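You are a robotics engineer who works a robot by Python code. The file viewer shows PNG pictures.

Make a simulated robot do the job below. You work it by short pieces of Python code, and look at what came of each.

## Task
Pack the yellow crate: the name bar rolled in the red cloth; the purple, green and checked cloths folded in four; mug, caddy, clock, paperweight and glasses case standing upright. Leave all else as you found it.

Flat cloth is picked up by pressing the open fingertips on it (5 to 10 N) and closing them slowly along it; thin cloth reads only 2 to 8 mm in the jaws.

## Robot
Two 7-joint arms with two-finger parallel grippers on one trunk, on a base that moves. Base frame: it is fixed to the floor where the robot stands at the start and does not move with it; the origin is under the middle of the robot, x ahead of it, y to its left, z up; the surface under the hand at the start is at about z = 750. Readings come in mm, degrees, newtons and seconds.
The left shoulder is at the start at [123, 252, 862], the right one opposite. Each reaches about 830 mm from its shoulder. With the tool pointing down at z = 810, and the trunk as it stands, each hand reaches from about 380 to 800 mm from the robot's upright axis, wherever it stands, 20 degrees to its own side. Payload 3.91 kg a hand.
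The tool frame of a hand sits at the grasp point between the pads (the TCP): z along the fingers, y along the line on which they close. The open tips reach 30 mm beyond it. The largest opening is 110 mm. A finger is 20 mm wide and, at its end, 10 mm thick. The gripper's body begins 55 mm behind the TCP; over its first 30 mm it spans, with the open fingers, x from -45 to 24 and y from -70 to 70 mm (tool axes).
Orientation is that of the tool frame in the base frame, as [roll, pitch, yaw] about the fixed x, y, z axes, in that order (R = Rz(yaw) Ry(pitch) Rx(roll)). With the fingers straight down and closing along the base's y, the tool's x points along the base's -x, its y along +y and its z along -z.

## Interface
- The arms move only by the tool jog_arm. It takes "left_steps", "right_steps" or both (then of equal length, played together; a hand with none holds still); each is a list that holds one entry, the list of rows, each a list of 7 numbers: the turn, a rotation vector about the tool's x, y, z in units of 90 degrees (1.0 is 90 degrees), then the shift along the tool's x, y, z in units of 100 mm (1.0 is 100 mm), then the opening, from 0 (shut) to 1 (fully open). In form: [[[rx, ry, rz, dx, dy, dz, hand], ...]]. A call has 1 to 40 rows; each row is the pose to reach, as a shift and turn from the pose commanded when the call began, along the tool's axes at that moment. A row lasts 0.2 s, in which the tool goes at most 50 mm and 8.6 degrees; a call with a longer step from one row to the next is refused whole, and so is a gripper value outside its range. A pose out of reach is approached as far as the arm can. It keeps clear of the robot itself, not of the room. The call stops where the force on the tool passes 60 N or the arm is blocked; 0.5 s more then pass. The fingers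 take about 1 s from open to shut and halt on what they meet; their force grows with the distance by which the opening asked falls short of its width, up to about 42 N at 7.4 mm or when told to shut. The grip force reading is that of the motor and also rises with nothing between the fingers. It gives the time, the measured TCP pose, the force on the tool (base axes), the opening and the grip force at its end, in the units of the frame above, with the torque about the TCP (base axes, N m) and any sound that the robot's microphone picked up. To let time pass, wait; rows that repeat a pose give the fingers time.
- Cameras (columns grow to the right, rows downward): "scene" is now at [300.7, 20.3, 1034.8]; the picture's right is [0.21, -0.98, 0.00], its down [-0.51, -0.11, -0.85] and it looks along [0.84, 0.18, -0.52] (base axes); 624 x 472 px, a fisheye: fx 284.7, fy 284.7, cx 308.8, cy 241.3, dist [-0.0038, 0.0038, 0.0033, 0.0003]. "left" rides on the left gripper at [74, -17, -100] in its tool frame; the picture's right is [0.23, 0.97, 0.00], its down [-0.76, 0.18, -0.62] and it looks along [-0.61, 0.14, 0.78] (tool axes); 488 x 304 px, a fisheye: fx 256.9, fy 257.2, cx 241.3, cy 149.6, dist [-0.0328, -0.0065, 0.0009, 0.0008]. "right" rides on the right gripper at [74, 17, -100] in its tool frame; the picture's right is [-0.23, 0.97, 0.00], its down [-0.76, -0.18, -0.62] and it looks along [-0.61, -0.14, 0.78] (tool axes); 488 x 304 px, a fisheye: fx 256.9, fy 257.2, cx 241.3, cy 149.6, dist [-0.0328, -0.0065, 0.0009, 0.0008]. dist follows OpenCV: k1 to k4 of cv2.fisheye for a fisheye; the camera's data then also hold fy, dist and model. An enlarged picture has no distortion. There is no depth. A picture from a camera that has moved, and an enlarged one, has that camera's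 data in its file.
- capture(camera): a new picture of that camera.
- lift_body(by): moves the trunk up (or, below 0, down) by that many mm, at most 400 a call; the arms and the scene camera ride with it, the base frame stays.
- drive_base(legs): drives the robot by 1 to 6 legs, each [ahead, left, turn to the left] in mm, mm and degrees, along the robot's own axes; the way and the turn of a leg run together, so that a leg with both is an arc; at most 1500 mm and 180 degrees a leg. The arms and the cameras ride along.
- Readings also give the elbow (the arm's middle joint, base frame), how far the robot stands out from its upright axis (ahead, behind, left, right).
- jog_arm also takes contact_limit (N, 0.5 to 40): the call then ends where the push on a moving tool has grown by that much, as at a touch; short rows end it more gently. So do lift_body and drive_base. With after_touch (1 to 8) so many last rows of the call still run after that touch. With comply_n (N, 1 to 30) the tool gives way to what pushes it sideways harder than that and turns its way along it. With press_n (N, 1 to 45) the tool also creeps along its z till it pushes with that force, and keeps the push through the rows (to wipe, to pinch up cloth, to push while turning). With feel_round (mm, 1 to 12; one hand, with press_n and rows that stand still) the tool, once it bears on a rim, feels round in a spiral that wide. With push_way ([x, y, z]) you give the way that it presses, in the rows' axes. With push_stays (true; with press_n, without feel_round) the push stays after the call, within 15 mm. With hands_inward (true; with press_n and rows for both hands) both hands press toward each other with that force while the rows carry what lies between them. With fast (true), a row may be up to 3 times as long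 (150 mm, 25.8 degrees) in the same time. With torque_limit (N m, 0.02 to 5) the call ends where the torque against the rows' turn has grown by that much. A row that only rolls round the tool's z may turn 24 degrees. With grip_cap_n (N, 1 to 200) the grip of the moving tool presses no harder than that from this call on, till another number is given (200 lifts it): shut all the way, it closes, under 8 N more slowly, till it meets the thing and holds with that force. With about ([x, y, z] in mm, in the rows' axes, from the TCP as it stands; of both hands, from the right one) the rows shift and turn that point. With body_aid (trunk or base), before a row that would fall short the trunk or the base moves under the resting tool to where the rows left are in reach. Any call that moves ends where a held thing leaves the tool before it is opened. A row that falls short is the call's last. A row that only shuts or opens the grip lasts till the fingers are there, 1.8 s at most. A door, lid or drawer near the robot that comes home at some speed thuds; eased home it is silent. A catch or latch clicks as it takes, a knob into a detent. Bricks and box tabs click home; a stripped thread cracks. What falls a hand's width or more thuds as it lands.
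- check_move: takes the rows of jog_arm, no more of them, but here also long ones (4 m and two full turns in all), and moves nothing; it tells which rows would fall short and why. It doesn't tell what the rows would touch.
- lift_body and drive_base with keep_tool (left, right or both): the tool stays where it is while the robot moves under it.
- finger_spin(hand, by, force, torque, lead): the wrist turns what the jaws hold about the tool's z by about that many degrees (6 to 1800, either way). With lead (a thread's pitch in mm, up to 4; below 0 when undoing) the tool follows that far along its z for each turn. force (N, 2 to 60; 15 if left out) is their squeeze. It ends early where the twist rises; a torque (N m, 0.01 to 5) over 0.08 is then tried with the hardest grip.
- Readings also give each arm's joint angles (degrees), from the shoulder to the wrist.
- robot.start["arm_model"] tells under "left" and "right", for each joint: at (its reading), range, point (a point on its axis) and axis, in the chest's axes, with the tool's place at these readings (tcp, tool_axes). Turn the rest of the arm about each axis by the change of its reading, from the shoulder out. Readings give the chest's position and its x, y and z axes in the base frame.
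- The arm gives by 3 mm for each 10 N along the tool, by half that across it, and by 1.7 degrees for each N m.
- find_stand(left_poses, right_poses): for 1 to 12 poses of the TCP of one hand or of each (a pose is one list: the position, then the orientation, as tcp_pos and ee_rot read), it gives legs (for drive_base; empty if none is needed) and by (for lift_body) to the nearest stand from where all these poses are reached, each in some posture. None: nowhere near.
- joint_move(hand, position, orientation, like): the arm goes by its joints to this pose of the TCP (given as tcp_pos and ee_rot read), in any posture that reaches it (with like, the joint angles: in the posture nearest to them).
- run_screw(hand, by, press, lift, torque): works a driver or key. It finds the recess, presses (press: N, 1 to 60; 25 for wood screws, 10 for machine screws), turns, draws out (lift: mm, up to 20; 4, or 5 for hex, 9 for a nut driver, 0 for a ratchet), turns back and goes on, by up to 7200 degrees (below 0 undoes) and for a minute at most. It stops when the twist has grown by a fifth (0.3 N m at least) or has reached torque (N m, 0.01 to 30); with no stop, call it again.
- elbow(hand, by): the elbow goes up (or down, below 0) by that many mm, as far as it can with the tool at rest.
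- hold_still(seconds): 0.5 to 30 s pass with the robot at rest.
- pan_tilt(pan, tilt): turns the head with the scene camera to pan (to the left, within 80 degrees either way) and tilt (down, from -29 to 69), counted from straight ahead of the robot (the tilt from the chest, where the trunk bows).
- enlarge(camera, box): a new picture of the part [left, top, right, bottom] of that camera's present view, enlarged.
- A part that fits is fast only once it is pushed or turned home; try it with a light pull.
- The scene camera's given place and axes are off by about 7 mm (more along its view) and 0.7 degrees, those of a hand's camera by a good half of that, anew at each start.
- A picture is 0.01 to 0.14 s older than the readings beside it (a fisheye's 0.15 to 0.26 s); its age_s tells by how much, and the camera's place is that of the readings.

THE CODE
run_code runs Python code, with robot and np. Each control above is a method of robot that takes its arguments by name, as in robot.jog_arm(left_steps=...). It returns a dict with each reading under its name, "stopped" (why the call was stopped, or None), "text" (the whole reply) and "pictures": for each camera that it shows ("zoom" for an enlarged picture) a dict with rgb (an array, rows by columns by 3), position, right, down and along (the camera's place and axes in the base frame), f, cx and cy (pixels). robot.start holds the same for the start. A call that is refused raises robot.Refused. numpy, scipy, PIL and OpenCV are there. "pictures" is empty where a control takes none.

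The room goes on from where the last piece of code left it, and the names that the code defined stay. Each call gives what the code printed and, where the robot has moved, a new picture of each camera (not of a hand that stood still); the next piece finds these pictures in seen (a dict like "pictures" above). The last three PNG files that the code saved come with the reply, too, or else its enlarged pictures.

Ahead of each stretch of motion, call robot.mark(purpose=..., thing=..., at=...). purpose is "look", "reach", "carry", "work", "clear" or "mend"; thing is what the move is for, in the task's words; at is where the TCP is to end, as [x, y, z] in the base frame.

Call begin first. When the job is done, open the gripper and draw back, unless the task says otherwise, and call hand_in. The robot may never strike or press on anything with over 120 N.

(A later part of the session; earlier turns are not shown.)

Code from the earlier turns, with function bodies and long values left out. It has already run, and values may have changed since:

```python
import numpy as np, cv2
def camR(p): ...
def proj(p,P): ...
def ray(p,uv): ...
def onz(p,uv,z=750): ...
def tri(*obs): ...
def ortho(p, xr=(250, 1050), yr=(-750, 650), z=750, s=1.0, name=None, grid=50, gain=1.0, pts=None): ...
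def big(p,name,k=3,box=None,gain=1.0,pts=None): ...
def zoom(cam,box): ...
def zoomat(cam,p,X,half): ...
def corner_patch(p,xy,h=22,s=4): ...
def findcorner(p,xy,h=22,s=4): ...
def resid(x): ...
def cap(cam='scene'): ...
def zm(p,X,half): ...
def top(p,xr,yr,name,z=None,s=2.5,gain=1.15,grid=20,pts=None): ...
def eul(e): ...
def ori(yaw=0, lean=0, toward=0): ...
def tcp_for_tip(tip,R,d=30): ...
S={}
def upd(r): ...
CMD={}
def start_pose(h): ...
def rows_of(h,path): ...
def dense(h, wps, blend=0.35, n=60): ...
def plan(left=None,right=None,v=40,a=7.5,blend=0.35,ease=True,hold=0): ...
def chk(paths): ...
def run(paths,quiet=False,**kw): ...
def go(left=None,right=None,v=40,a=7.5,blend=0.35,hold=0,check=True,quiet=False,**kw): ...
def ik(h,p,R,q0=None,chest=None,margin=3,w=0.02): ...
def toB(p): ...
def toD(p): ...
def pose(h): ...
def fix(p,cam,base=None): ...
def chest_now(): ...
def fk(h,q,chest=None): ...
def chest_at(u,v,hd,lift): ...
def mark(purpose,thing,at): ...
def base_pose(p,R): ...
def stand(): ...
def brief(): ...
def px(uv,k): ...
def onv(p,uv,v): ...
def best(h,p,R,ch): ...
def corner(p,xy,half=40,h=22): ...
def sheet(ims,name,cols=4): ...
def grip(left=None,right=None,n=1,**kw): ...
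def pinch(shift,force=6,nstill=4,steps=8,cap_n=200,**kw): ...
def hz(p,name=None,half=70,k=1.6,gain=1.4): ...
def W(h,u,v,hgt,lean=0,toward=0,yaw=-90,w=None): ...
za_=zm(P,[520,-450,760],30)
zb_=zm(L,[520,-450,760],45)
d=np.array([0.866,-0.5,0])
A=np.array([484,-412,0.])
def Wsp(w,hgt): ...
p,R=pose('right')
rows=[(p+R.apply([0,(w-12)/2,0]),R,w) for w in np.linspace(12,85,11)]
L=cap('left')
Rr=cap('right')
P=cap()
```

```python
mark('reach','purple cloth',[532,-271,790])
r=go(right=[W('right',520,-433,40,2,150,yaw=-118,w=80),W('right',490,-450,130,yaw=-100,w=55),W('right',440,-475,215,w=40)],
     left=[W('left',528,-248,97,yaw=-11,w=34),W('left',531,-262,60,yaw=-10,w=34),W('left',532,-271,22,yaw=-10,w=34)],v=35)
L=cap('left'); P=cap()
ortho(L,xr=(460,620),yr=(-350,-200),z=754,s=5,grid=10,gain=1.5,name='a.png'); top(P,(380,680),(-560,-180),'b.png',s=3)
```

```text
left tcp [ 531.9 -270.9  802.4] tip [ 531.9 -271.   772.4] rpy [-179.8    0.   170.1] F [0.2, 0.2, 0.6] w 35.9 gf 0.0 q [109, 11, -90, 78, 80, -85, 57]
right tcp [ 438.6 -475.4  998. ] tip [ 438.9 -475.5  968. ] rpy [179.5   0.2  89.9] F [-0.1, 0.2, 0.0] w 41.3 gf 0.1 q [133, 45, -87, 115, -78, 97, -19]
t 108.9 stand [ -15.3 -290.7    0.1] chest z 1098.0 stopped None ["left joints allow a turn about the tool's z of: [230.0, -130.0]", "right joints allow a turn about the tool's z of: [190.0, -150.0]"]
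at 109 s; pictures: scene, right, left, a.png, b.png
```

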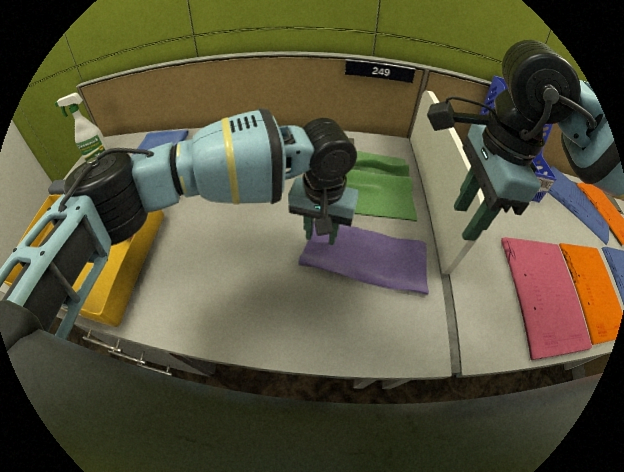

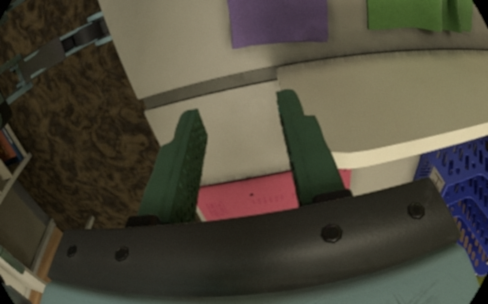

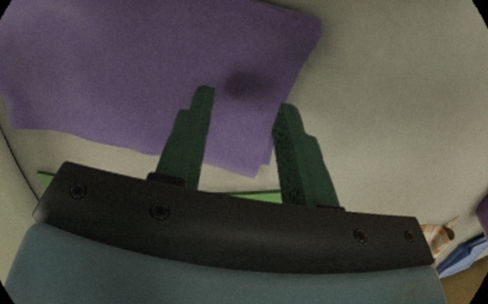

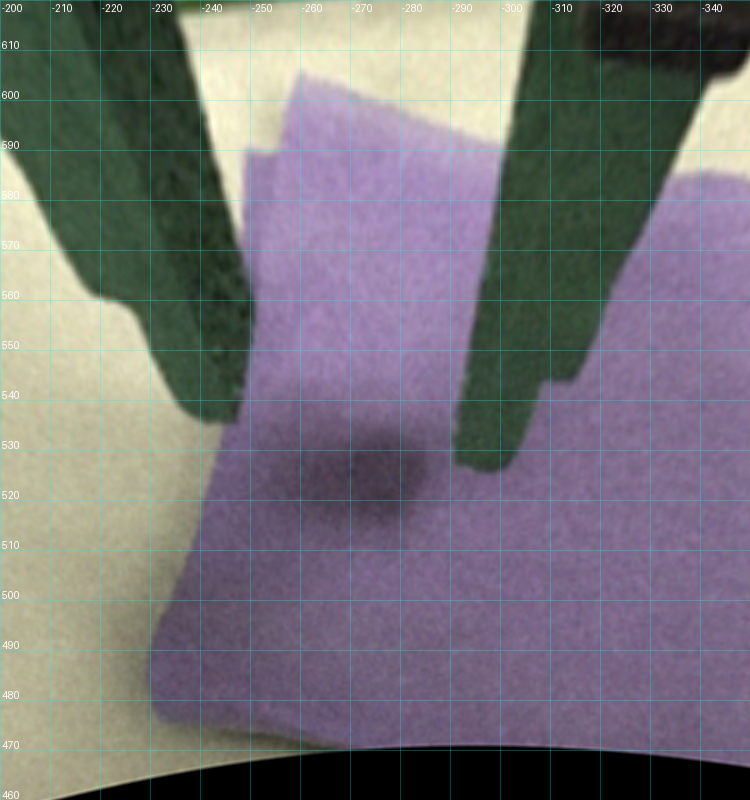

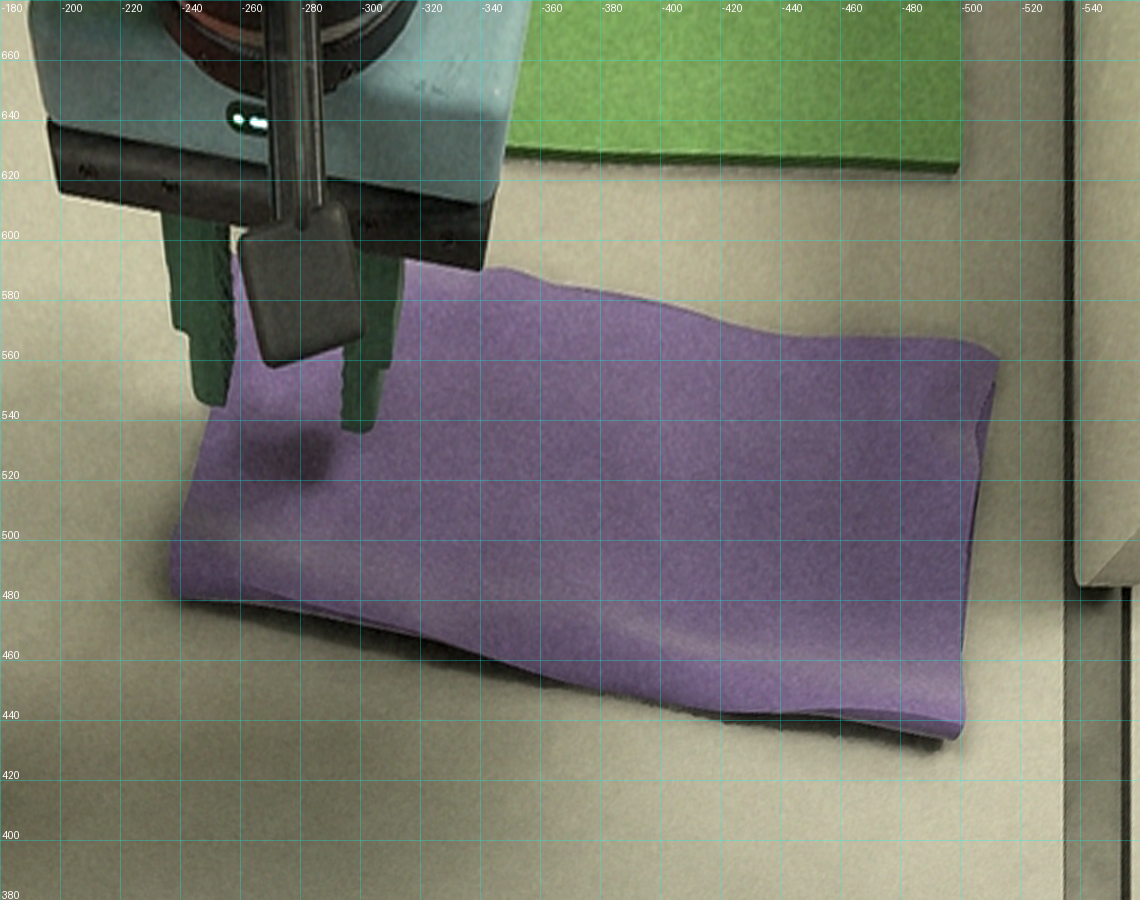

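```python
r=go(left=[W('left',531,-274,4.5,yaw=-10,w=36)],v=12,quiet=True)
mark('work','purple cloth',[529,-285,783])
r=pinch({'left':[-2,-11,0]},force=7)
mark('carry','purple cloth',[365,235,795])
r=go(left=[W('left',529,-287,30,yaw=-10),W('left',525,-300,70,yaw=-10)],v=18)
L=cap('left'); P=cap()
big(L,'a.png',k=2.5,gain=1.5); big(zm(P,[520,-340,790],70),'b.png',k=1.8,gain=1.4)
```

```text
left tcp [ 529.9 -285.   783.7] tip [ 530.1 -285.1  753.7] rpy [180.    0.4 170. ] F [0.0, 1.5, 7.2] w 4.3 gf 5.9 q [107, 9, -91, 75, 78, -84, 57]
right tcp [ 438.6 -475.3  998.1] tip [ 438.8 -475.4  968.1] rpy [179.6   0.2  89.8] F [-0.2, 0.0, 0.0] w 41.3 gf 0.0 q [133, 45, -87, 115, -77, 97, -19]
t 113.0 stand [ -15.3 -290.7    0.1] chest z 1098.0 stopped None ["left joints allow a turn about the tool's z of: [230.0, -120.0]"]
left tcp [ 524.2 -299.7  847.9] tip [ 524.1 -299.8  817.9] rpy [-179.8   -0.1  170. ] F [-0.1, 0.0, -0.1] w 4.3 gf 5.9 q [112, 8, -86, 77, 81, -90, 60]
right tcp [ 438.8 -475.4  998. ] tip [ 439.  -475.5  968. ] rpy [179.6   0.2  89.8] F [-0.1, 0.0, 0.1] w 41.3 gf 0.0 q [133, 45, -87, 115, -77, 97, -19]
t 114.7 stand [ -15.3 -290.7    0.1] chest z 1098.0 stopped None ["left joints allow a turn about the tool's z of: [230.0, -110.0]"]
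at 115 s; pictures: scene, left, a.png, b.png
```

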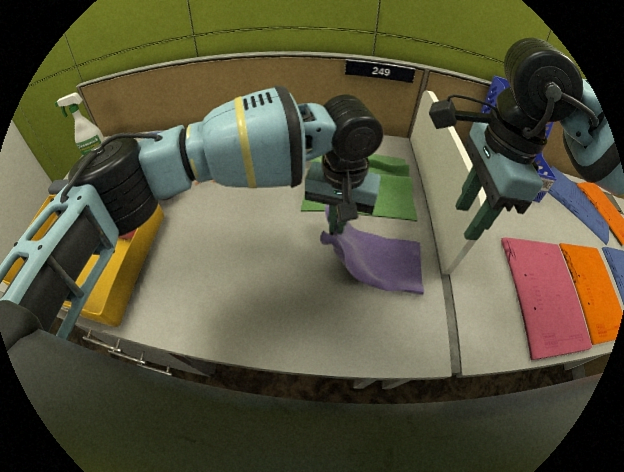

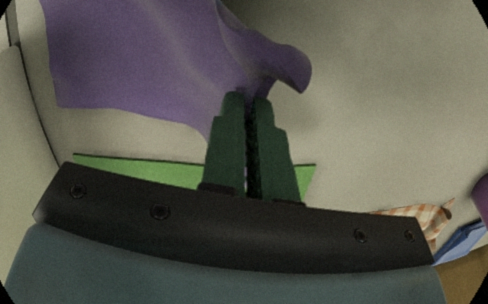

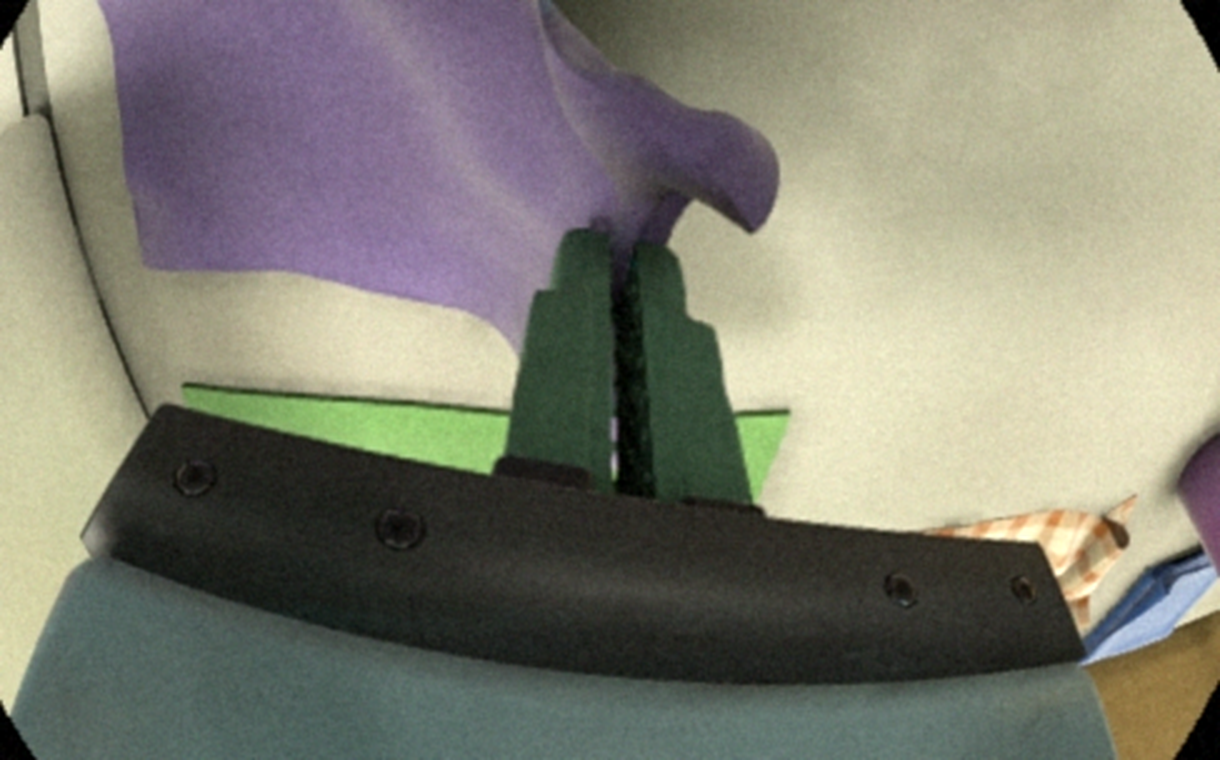

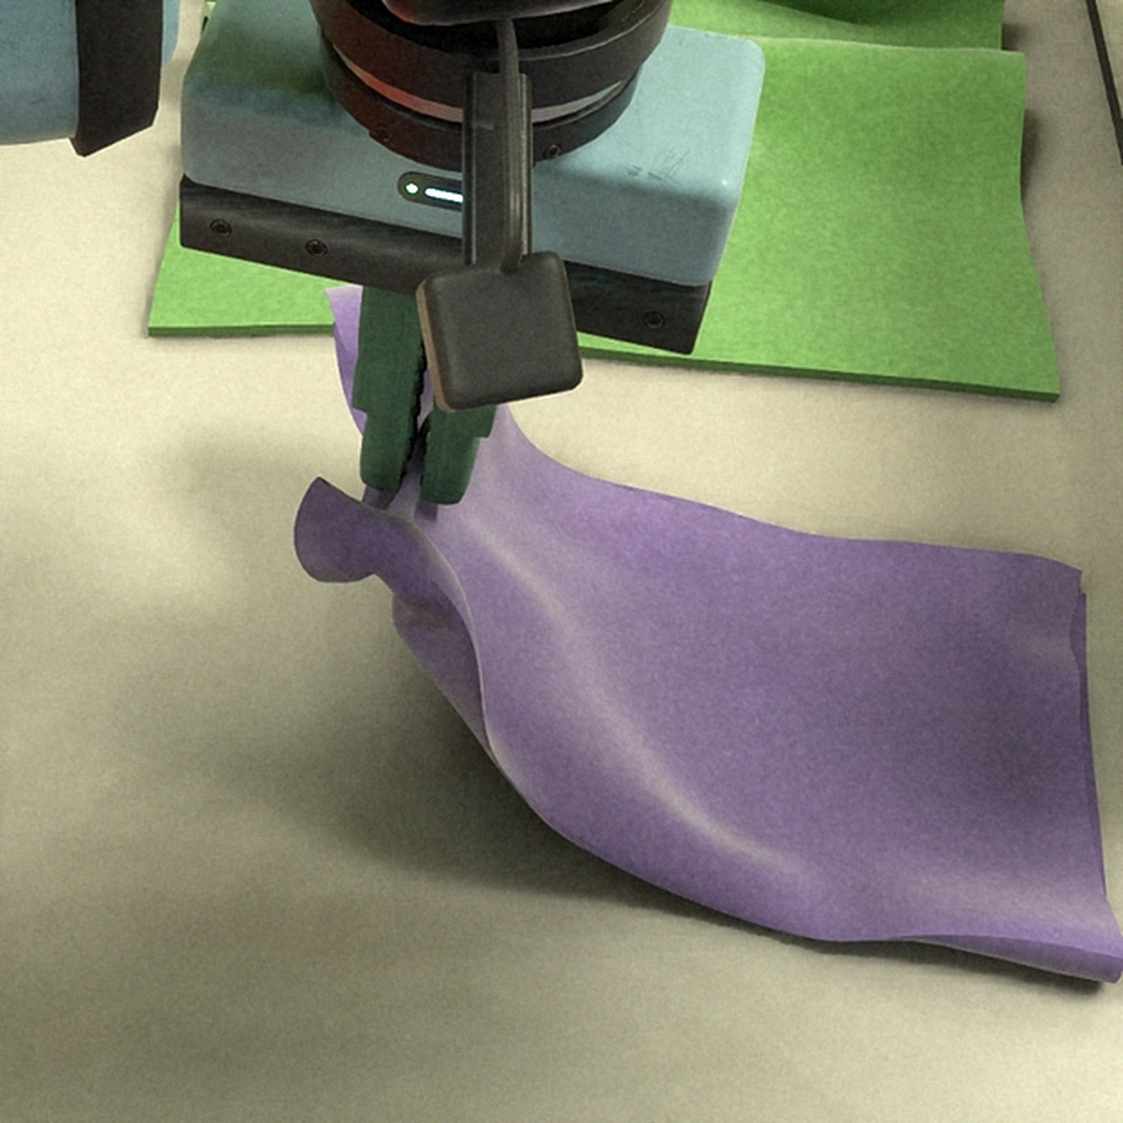

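```python
r=go(left=[W('left',515,-300,150,yaw=-9),W('left',495,-250,260,yaw=-7),W('left',450,-80,325,yaw=-4),W('left',390,130,330,yaw=0),W('left',364,262,320,yaw=0),W('left',363,280,285,yaw=0),W('left',363,280,245,yaw=0)],v=35,hold=2)
r=upd(robot.pan_tilt(pan=30,tilt=52)); print(S['head pan, tilt'])
L=cap('left'); P=cap()
big(L,'a.png',k=2.5,gain=1.3); big(zm(P,[370,270,860],80),'b.png',k=1.8,gain=1.4)
```

```text
Traceback (most recent call last):
  File "code53", line 2, in <module>
    r=go(left=[W('left',515,-300,150,yaw=-9),W('left',495,-250,260,yaw=-7),W('left',450,-80,325,yaw=-4),W('left',390,130,330,yaw=0),W('left',364,262,320,yaw=0),W('left',363,280,285,yaw=0),W('left',363,280,245,yaw=0)],v=35,hold=2)
RuntimeError: left hand would fall short: row 20, 21, 22, 23 (row 20: joint 1, 6 at its end (1 is at the shoulder); short by 21.0 mm and 0.0 degrees; another posture of the arm reaches the last pose; with body_aid the robot looks for a place from which the rows are in reach)
at 115 s; pictures: scene
```

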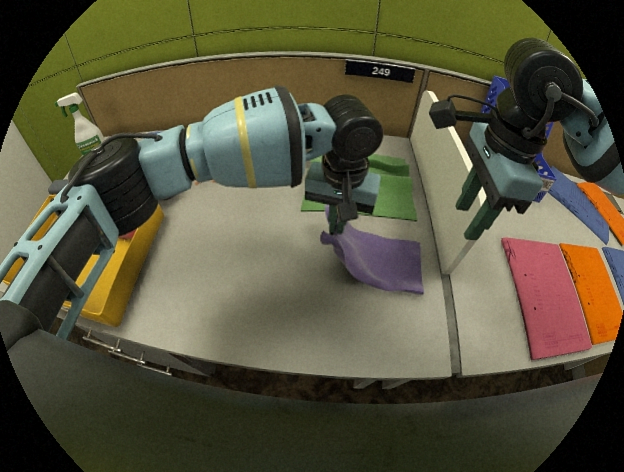

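```python
def cand(u1,hh,l,tw):
    return [W('left',515,-300,150,yaw=-9),W('left',505,-250,250,l*.4,tw,yaw=-7),W('left',u1+20,-80,hh-10,l*.8,tw,yaw=-4),W('left',u1,130,hh,l,tw,yaw=0),W('left',(u1+364)/2,255,hh-10,l*.8,tw,yaw=0),W('left',365,280,270,l*.3,tw,yaw=0),W('left',363,280,245,yaw=0)]
for a in [(440,312,0,0),(440,312,10,270),(440,312,10,180),(440,312,15,225),(440,312,10,90)]:
    print(a,chk(plan(left=cand(*a),v=35))[:200])
```

```text
(440, 312, 0, 0) every row is in reach
(440, 312, 10, 270) every row is in reach
(440, 312, 10, 180) every row is in reach
(440, 312, 15, 225) every row is in reach
(440, 312, 10, 90) every row is in reach
at 115 s; pictures: scene
```

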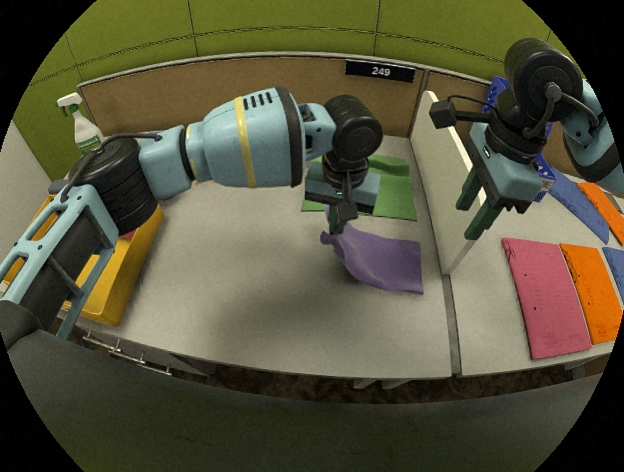

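```python
r=go(left=cand(430,312,0,0),v=35)
r=upd(robot.pan_tilt(pan=30,tilt=52)); print(S['head pan, tilt'])
L=cap('left'); P=cap()
big(L,'a.png',k=2.5,gain=1.3); big(zm(P,[370,270,860],80),'b.png',k=1.8,gain=1.4)
```

```text
left tcp [ 363.6  279.4 1023.7] tip [363.4 279.3 993.7] rpy [-179.9   -0.4  179.7] F [-0.1, 0.4, 0.2] w 4.3 gf 5.1 q [165, 91, -111, 100, 94, -113, 9]
right tcp [ 439.1 -475.4  998.1] tip [ 439.4 -475.5  968.1] rpy [179.6   0.2  89.8] F [-0.1, -0.1, 0.0] w 41.3 gf 0.2 q [133, 45, -87, 115, -77, 97, -19]
t 119.9 stand [ -15.3 -290.8    0.1] chest z 1097.1 stopped None ["left joints allow a turn about the tool's z of: [180.0, -160.0]"]
[30.1, 52.0]
at 122 s; pictures: scene, left, a.png, b.png
```

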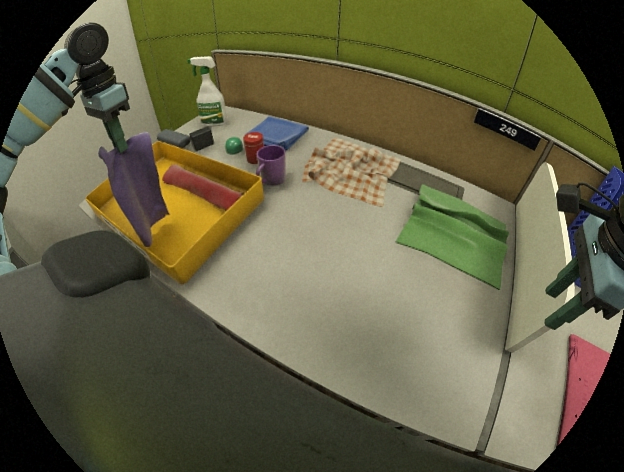

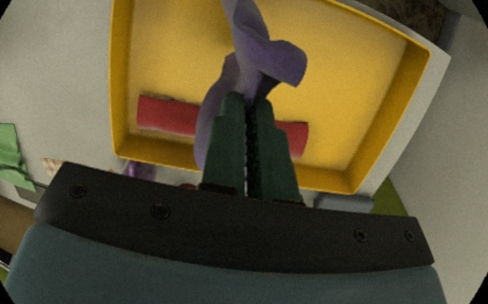

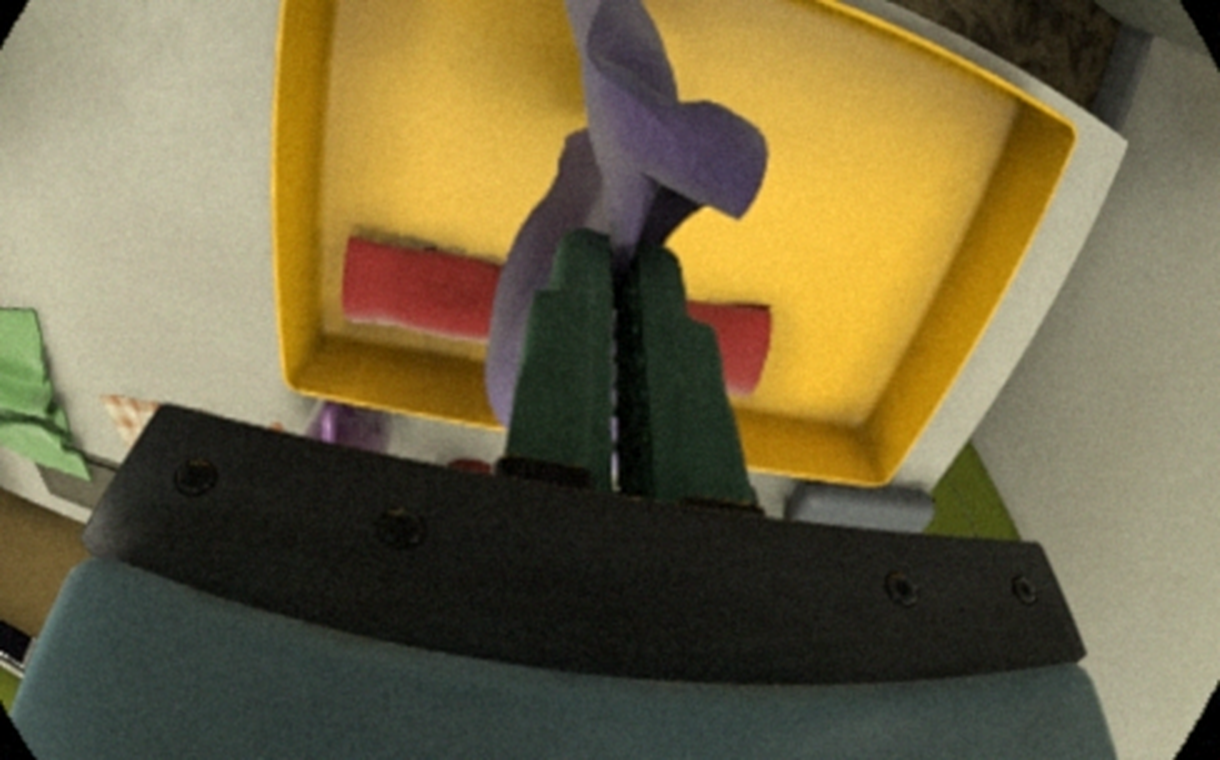

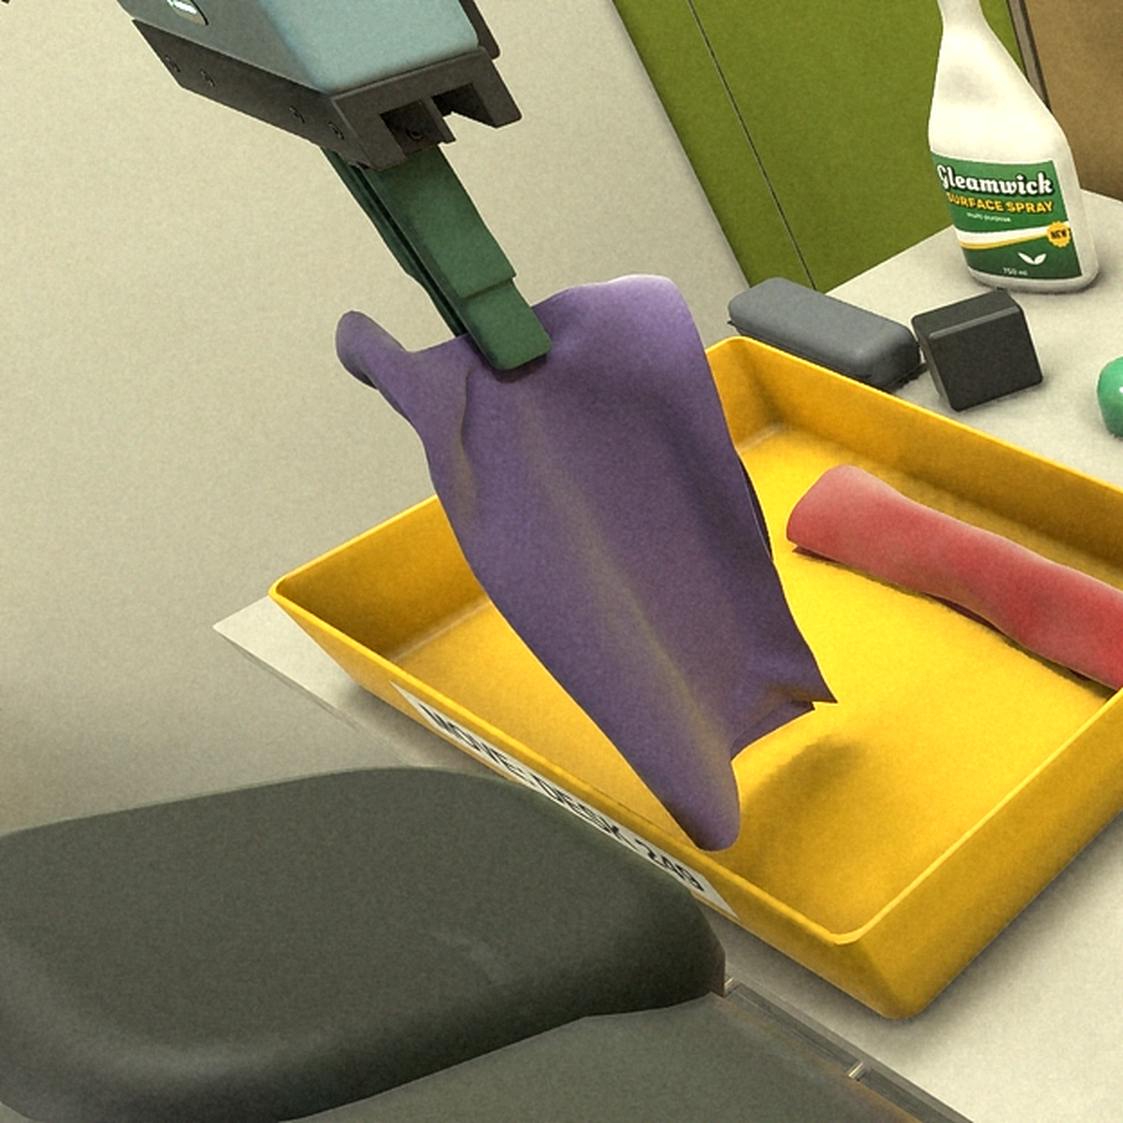

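```python
mark('work','purple cloth',[365,238,797])
pth=[(303,236),(306,222),(277,216),(246,203),(214,170),(184,137),(162,112)]
r=go(left=[W('left',366,v_,h_,yaw=0) for v_,h_ in pth],v=16,blend=0.3)
L=cap('left'); P=cap()
big(L,'a.png',k=2.5,gain=1.3); big(zm(P,[370,230,800],60),'b.png',k=1.8,gain=1.4)
```

```text
left tcp [365.7 161.6 891.2] tip [365.3 161.7 861.2] rpy [179.9  -0.6 180. ] F [-0.3, 0.1, 0.5] w 4.3 gf 5.3 q [147, 90, -118, 121, 90, -90, 31]
right tcp [ 438.9 -475.3  998.2] tip [ 439.1 -475.4  968.2] rpy [179.6   0.2  89.8] F [-0.1, -0.1, 0.2] w 41.3 gf 0.1 q [133, 45, -87, 115, -77, 97, -19]
t 125.8 stand [ -15.3 -290.7    0.1] chest z 1097.1 stopped None ["left joints allow a turn about the tool's z of: [200.0, -140.0]"]
at 126 s; pictures: scene, left, a.png, b.png
```

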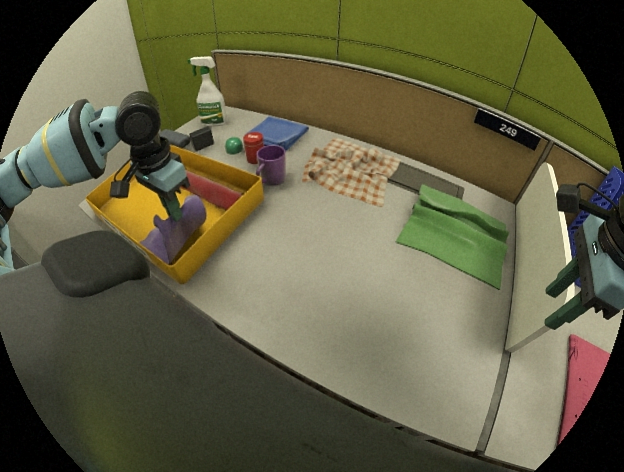

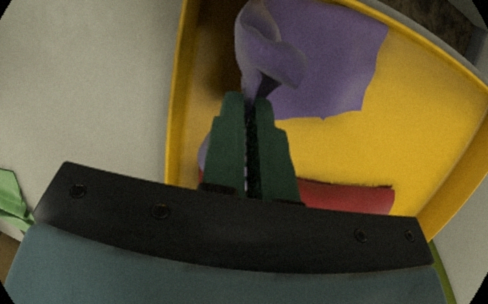

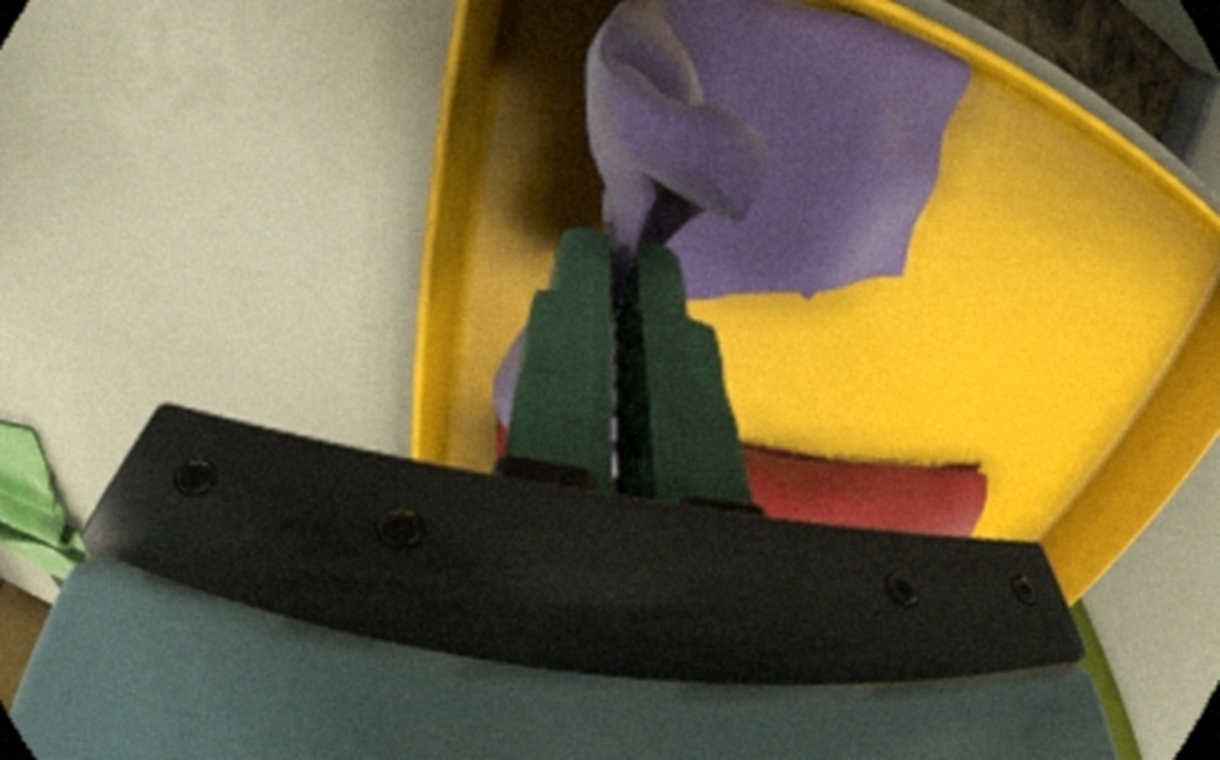

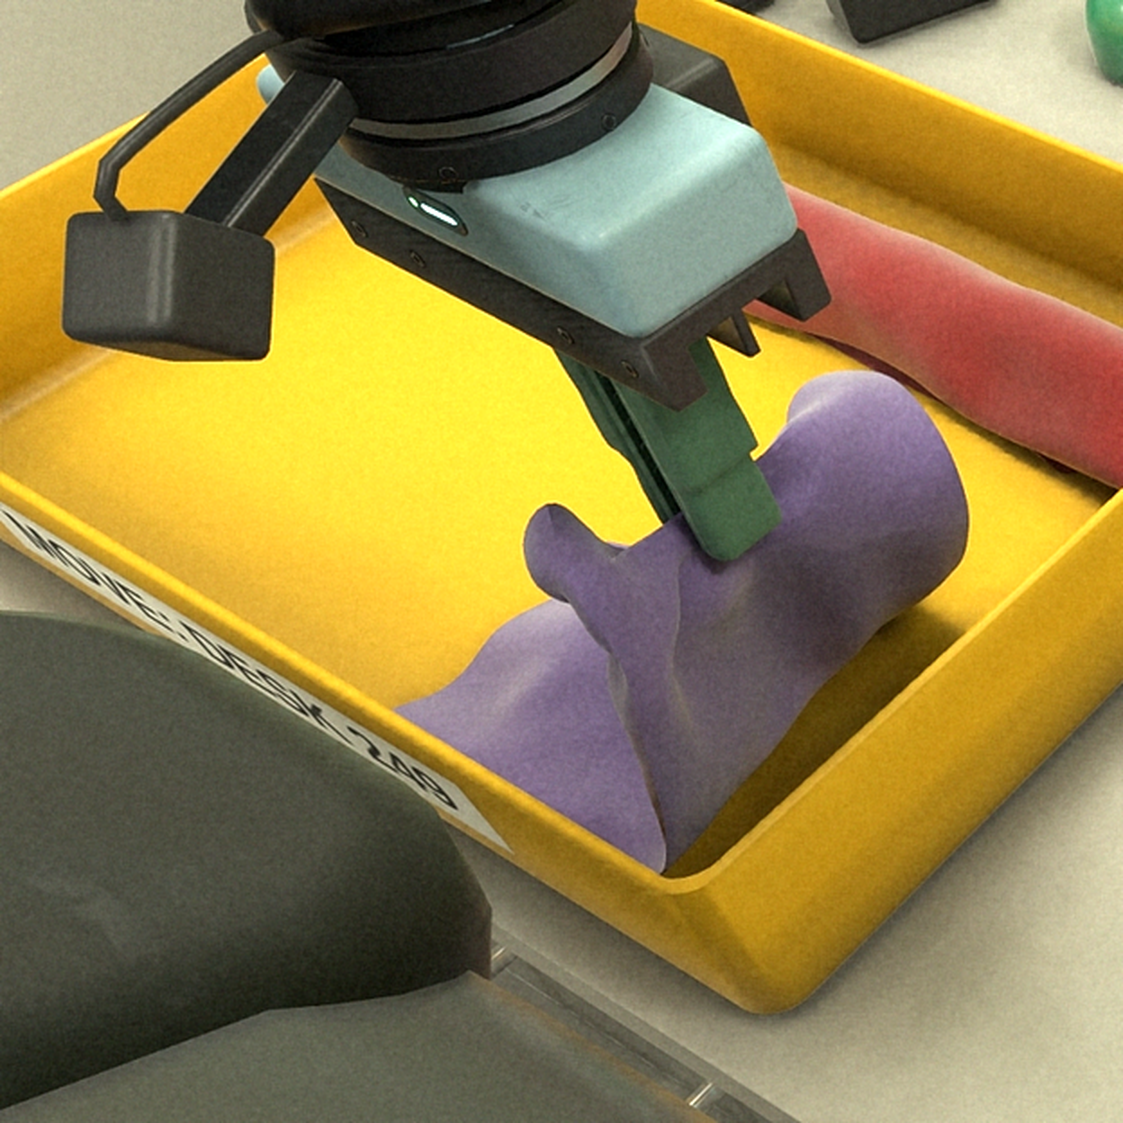

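```python
top(L,(280,460),(150,330),'a.png',z=757,s=6,grid=10,gain=1.4)
```

```text
at 126 s; pictures: a.png
```

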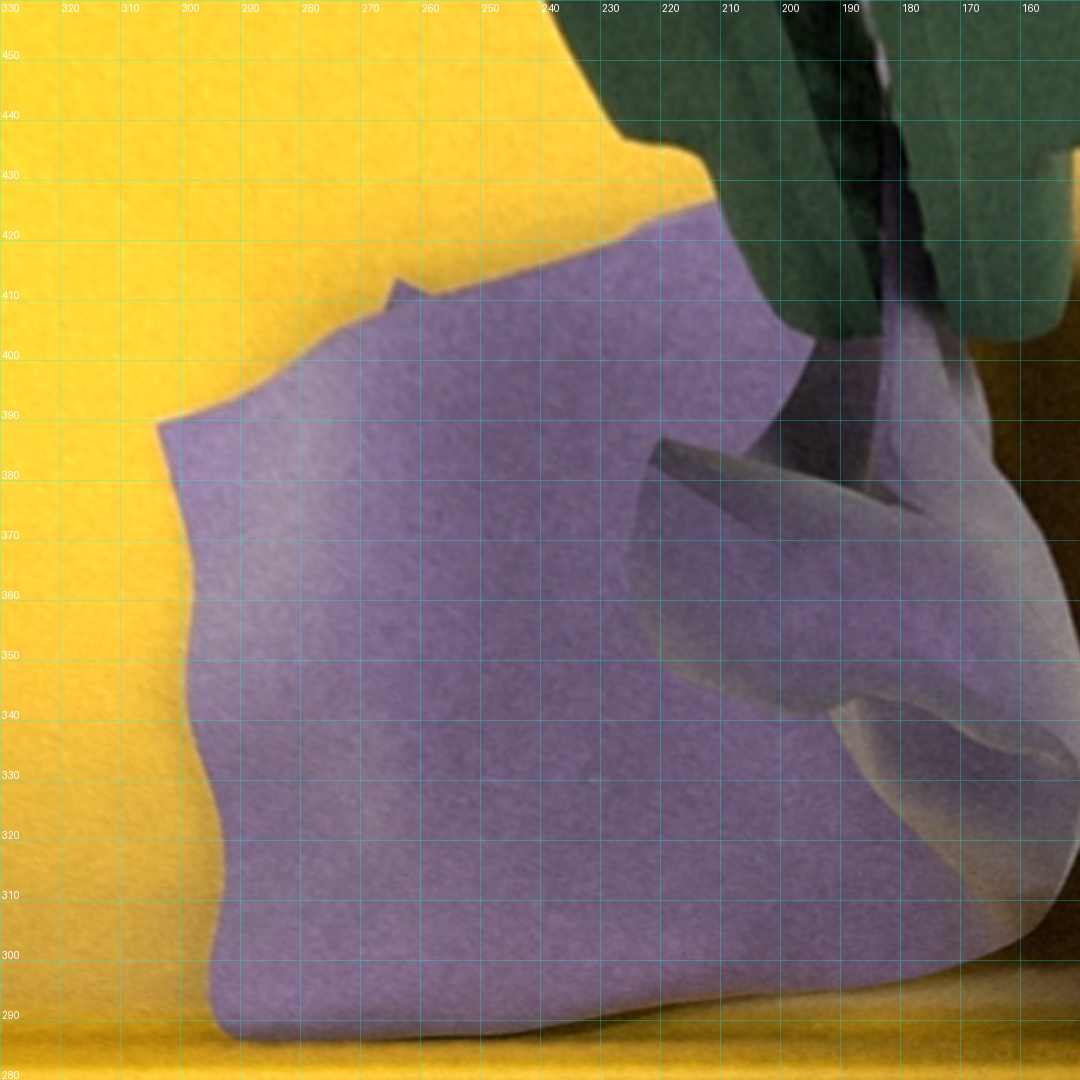

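```python
mark('mend','purple cloth',[375,160,1020])
r=go(left=[W('left',370,185,160,yaw=0),W('left',378,190,215,yaw=0),W('left',382,170,248,yaw=0)],v=25)
L=cap('left'); P=cap()
big(L,'a.png',k=2.5,gain=1.3); big(zm(P,[375,170,850],70),'b.png',k=1.8,gain=1.5)
```

```text
left tcp [ 382.3  170.1 1027. ] tip [382. 170. 997.] rpy [-179.9   -0.5  179.8] F [0.0, 0.0, 0.0] w 4.3 gf 5.7 q [154, 84, -102, 112, 102, -108, 30]
right tcp [ 438.9 -475.2  998.2] tip [ 439.1 -475.3  968.2] rpy [179.6   0.2  89.8] F [-0.1, 0.0, 0.2] w 41.3 gf 0.1 q [133, 45, -87, 115, -77, 97, -19]
t 127.8 stand [ -15.3 -290.7    0.1] chest z 1097.1 stopped None ["left joints allow a turn about the tool's z of: [200.0, -140.0]"]
at 128 s; pictures: scene, left, a.png, b.png
```

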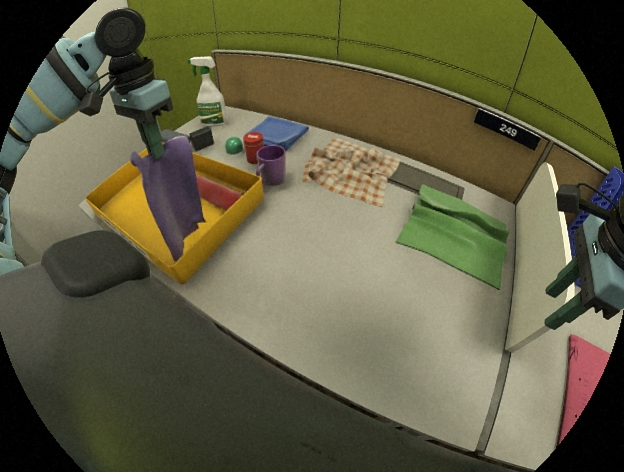

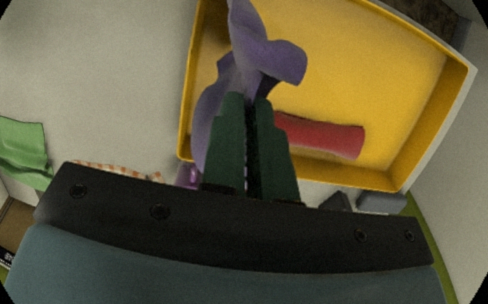

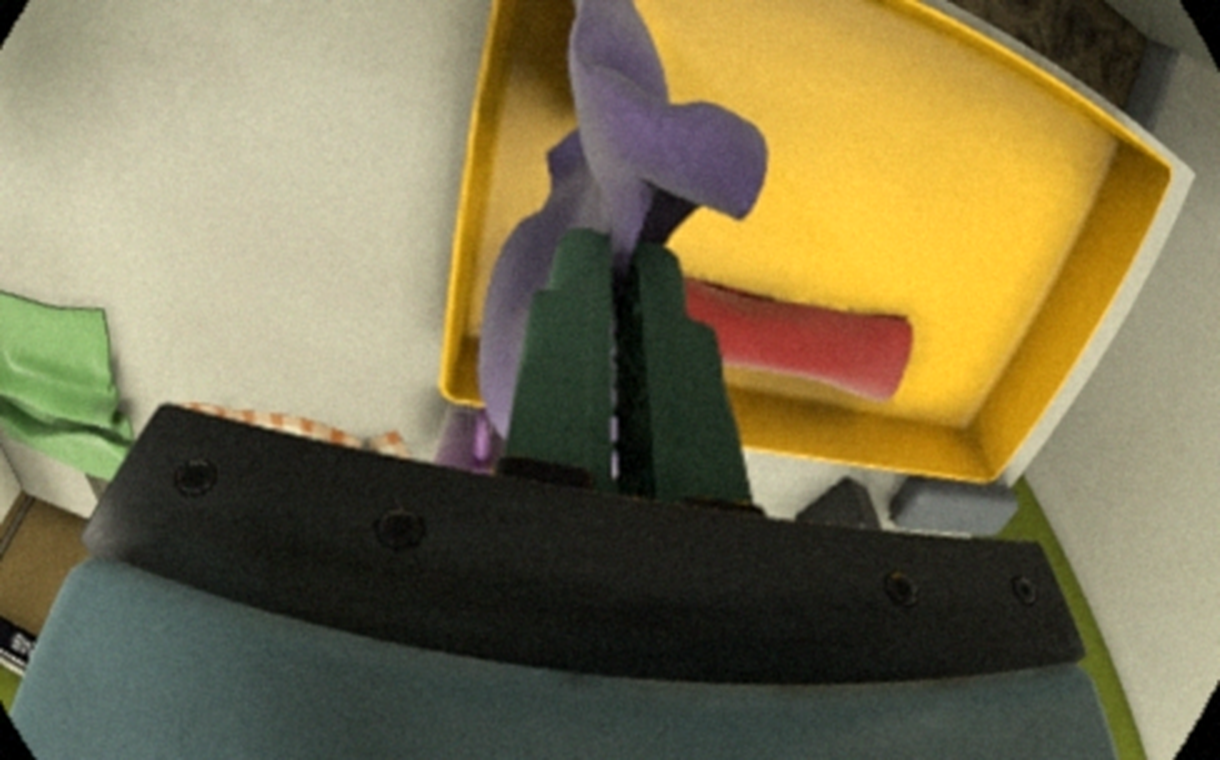

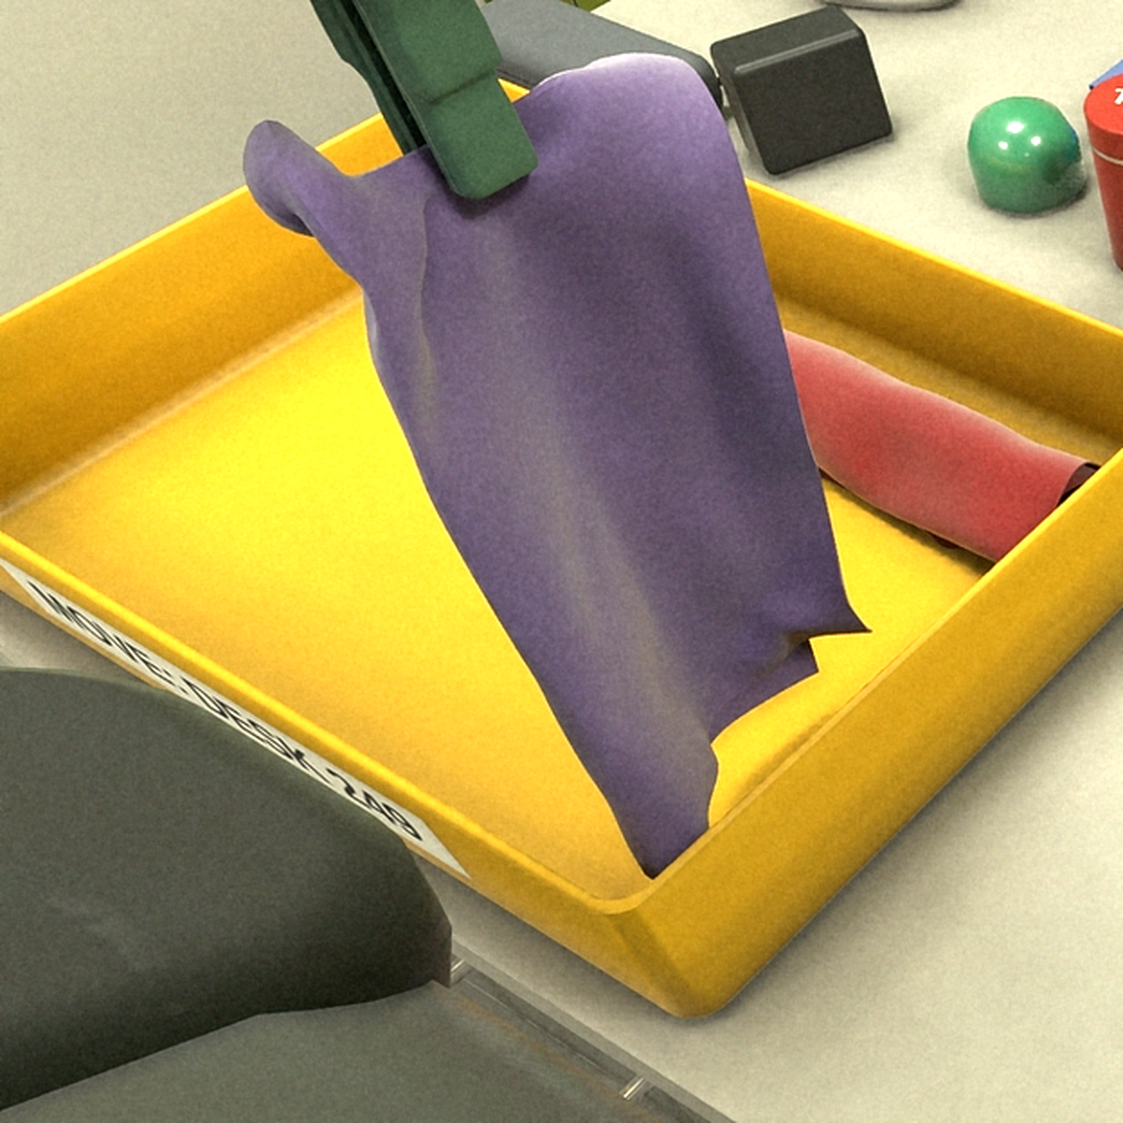

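```python
mark('work','purple cloth',[378,185,797])
pth=[(158,234),(156,223),(180,216),(210,203),(242,170),(272,137),(292,112)]
r=go(left=[W('left',380,v_,h_,yaw=0) for v_,h_ in pth],v=16,blend=0.3)
L=cap('left'); P=cap()
top(L,(280,470),(100,330),'a.png',z=757,s=5,grid=10,gain=1.4); big(zm(P,[370,230,800],60),'b.png',k=1.8,gain=1.4)
```

```text
left tcp [380.  291.8 891.2] tip [379.8 291.8 861.2] rpy [179.9  -0.4 180. ] F [0.1, 0.3, 0.2] w 4.3 gf 5.2 q [138, 93, -108, 99, 89, -90, 7]
right tcp [ 438.9 -475.3  998.2] tip [ 439.1 -475.4  968.2] rpy [179.6   0.2  89.8] F [-0.2, -0.1, 0.2] w 41.3 gf 0.0 q [133, 45, -87, 115, -77, 97, -19]
t 132.0 stand [ -15.3 -290.8    0.1] chest z 1097.1 stopped None ["left joints allow a turn about the tool's z of: [170.0, -160.0]"]
at 132 s; pictures: scene, left, a.png, b.png
```

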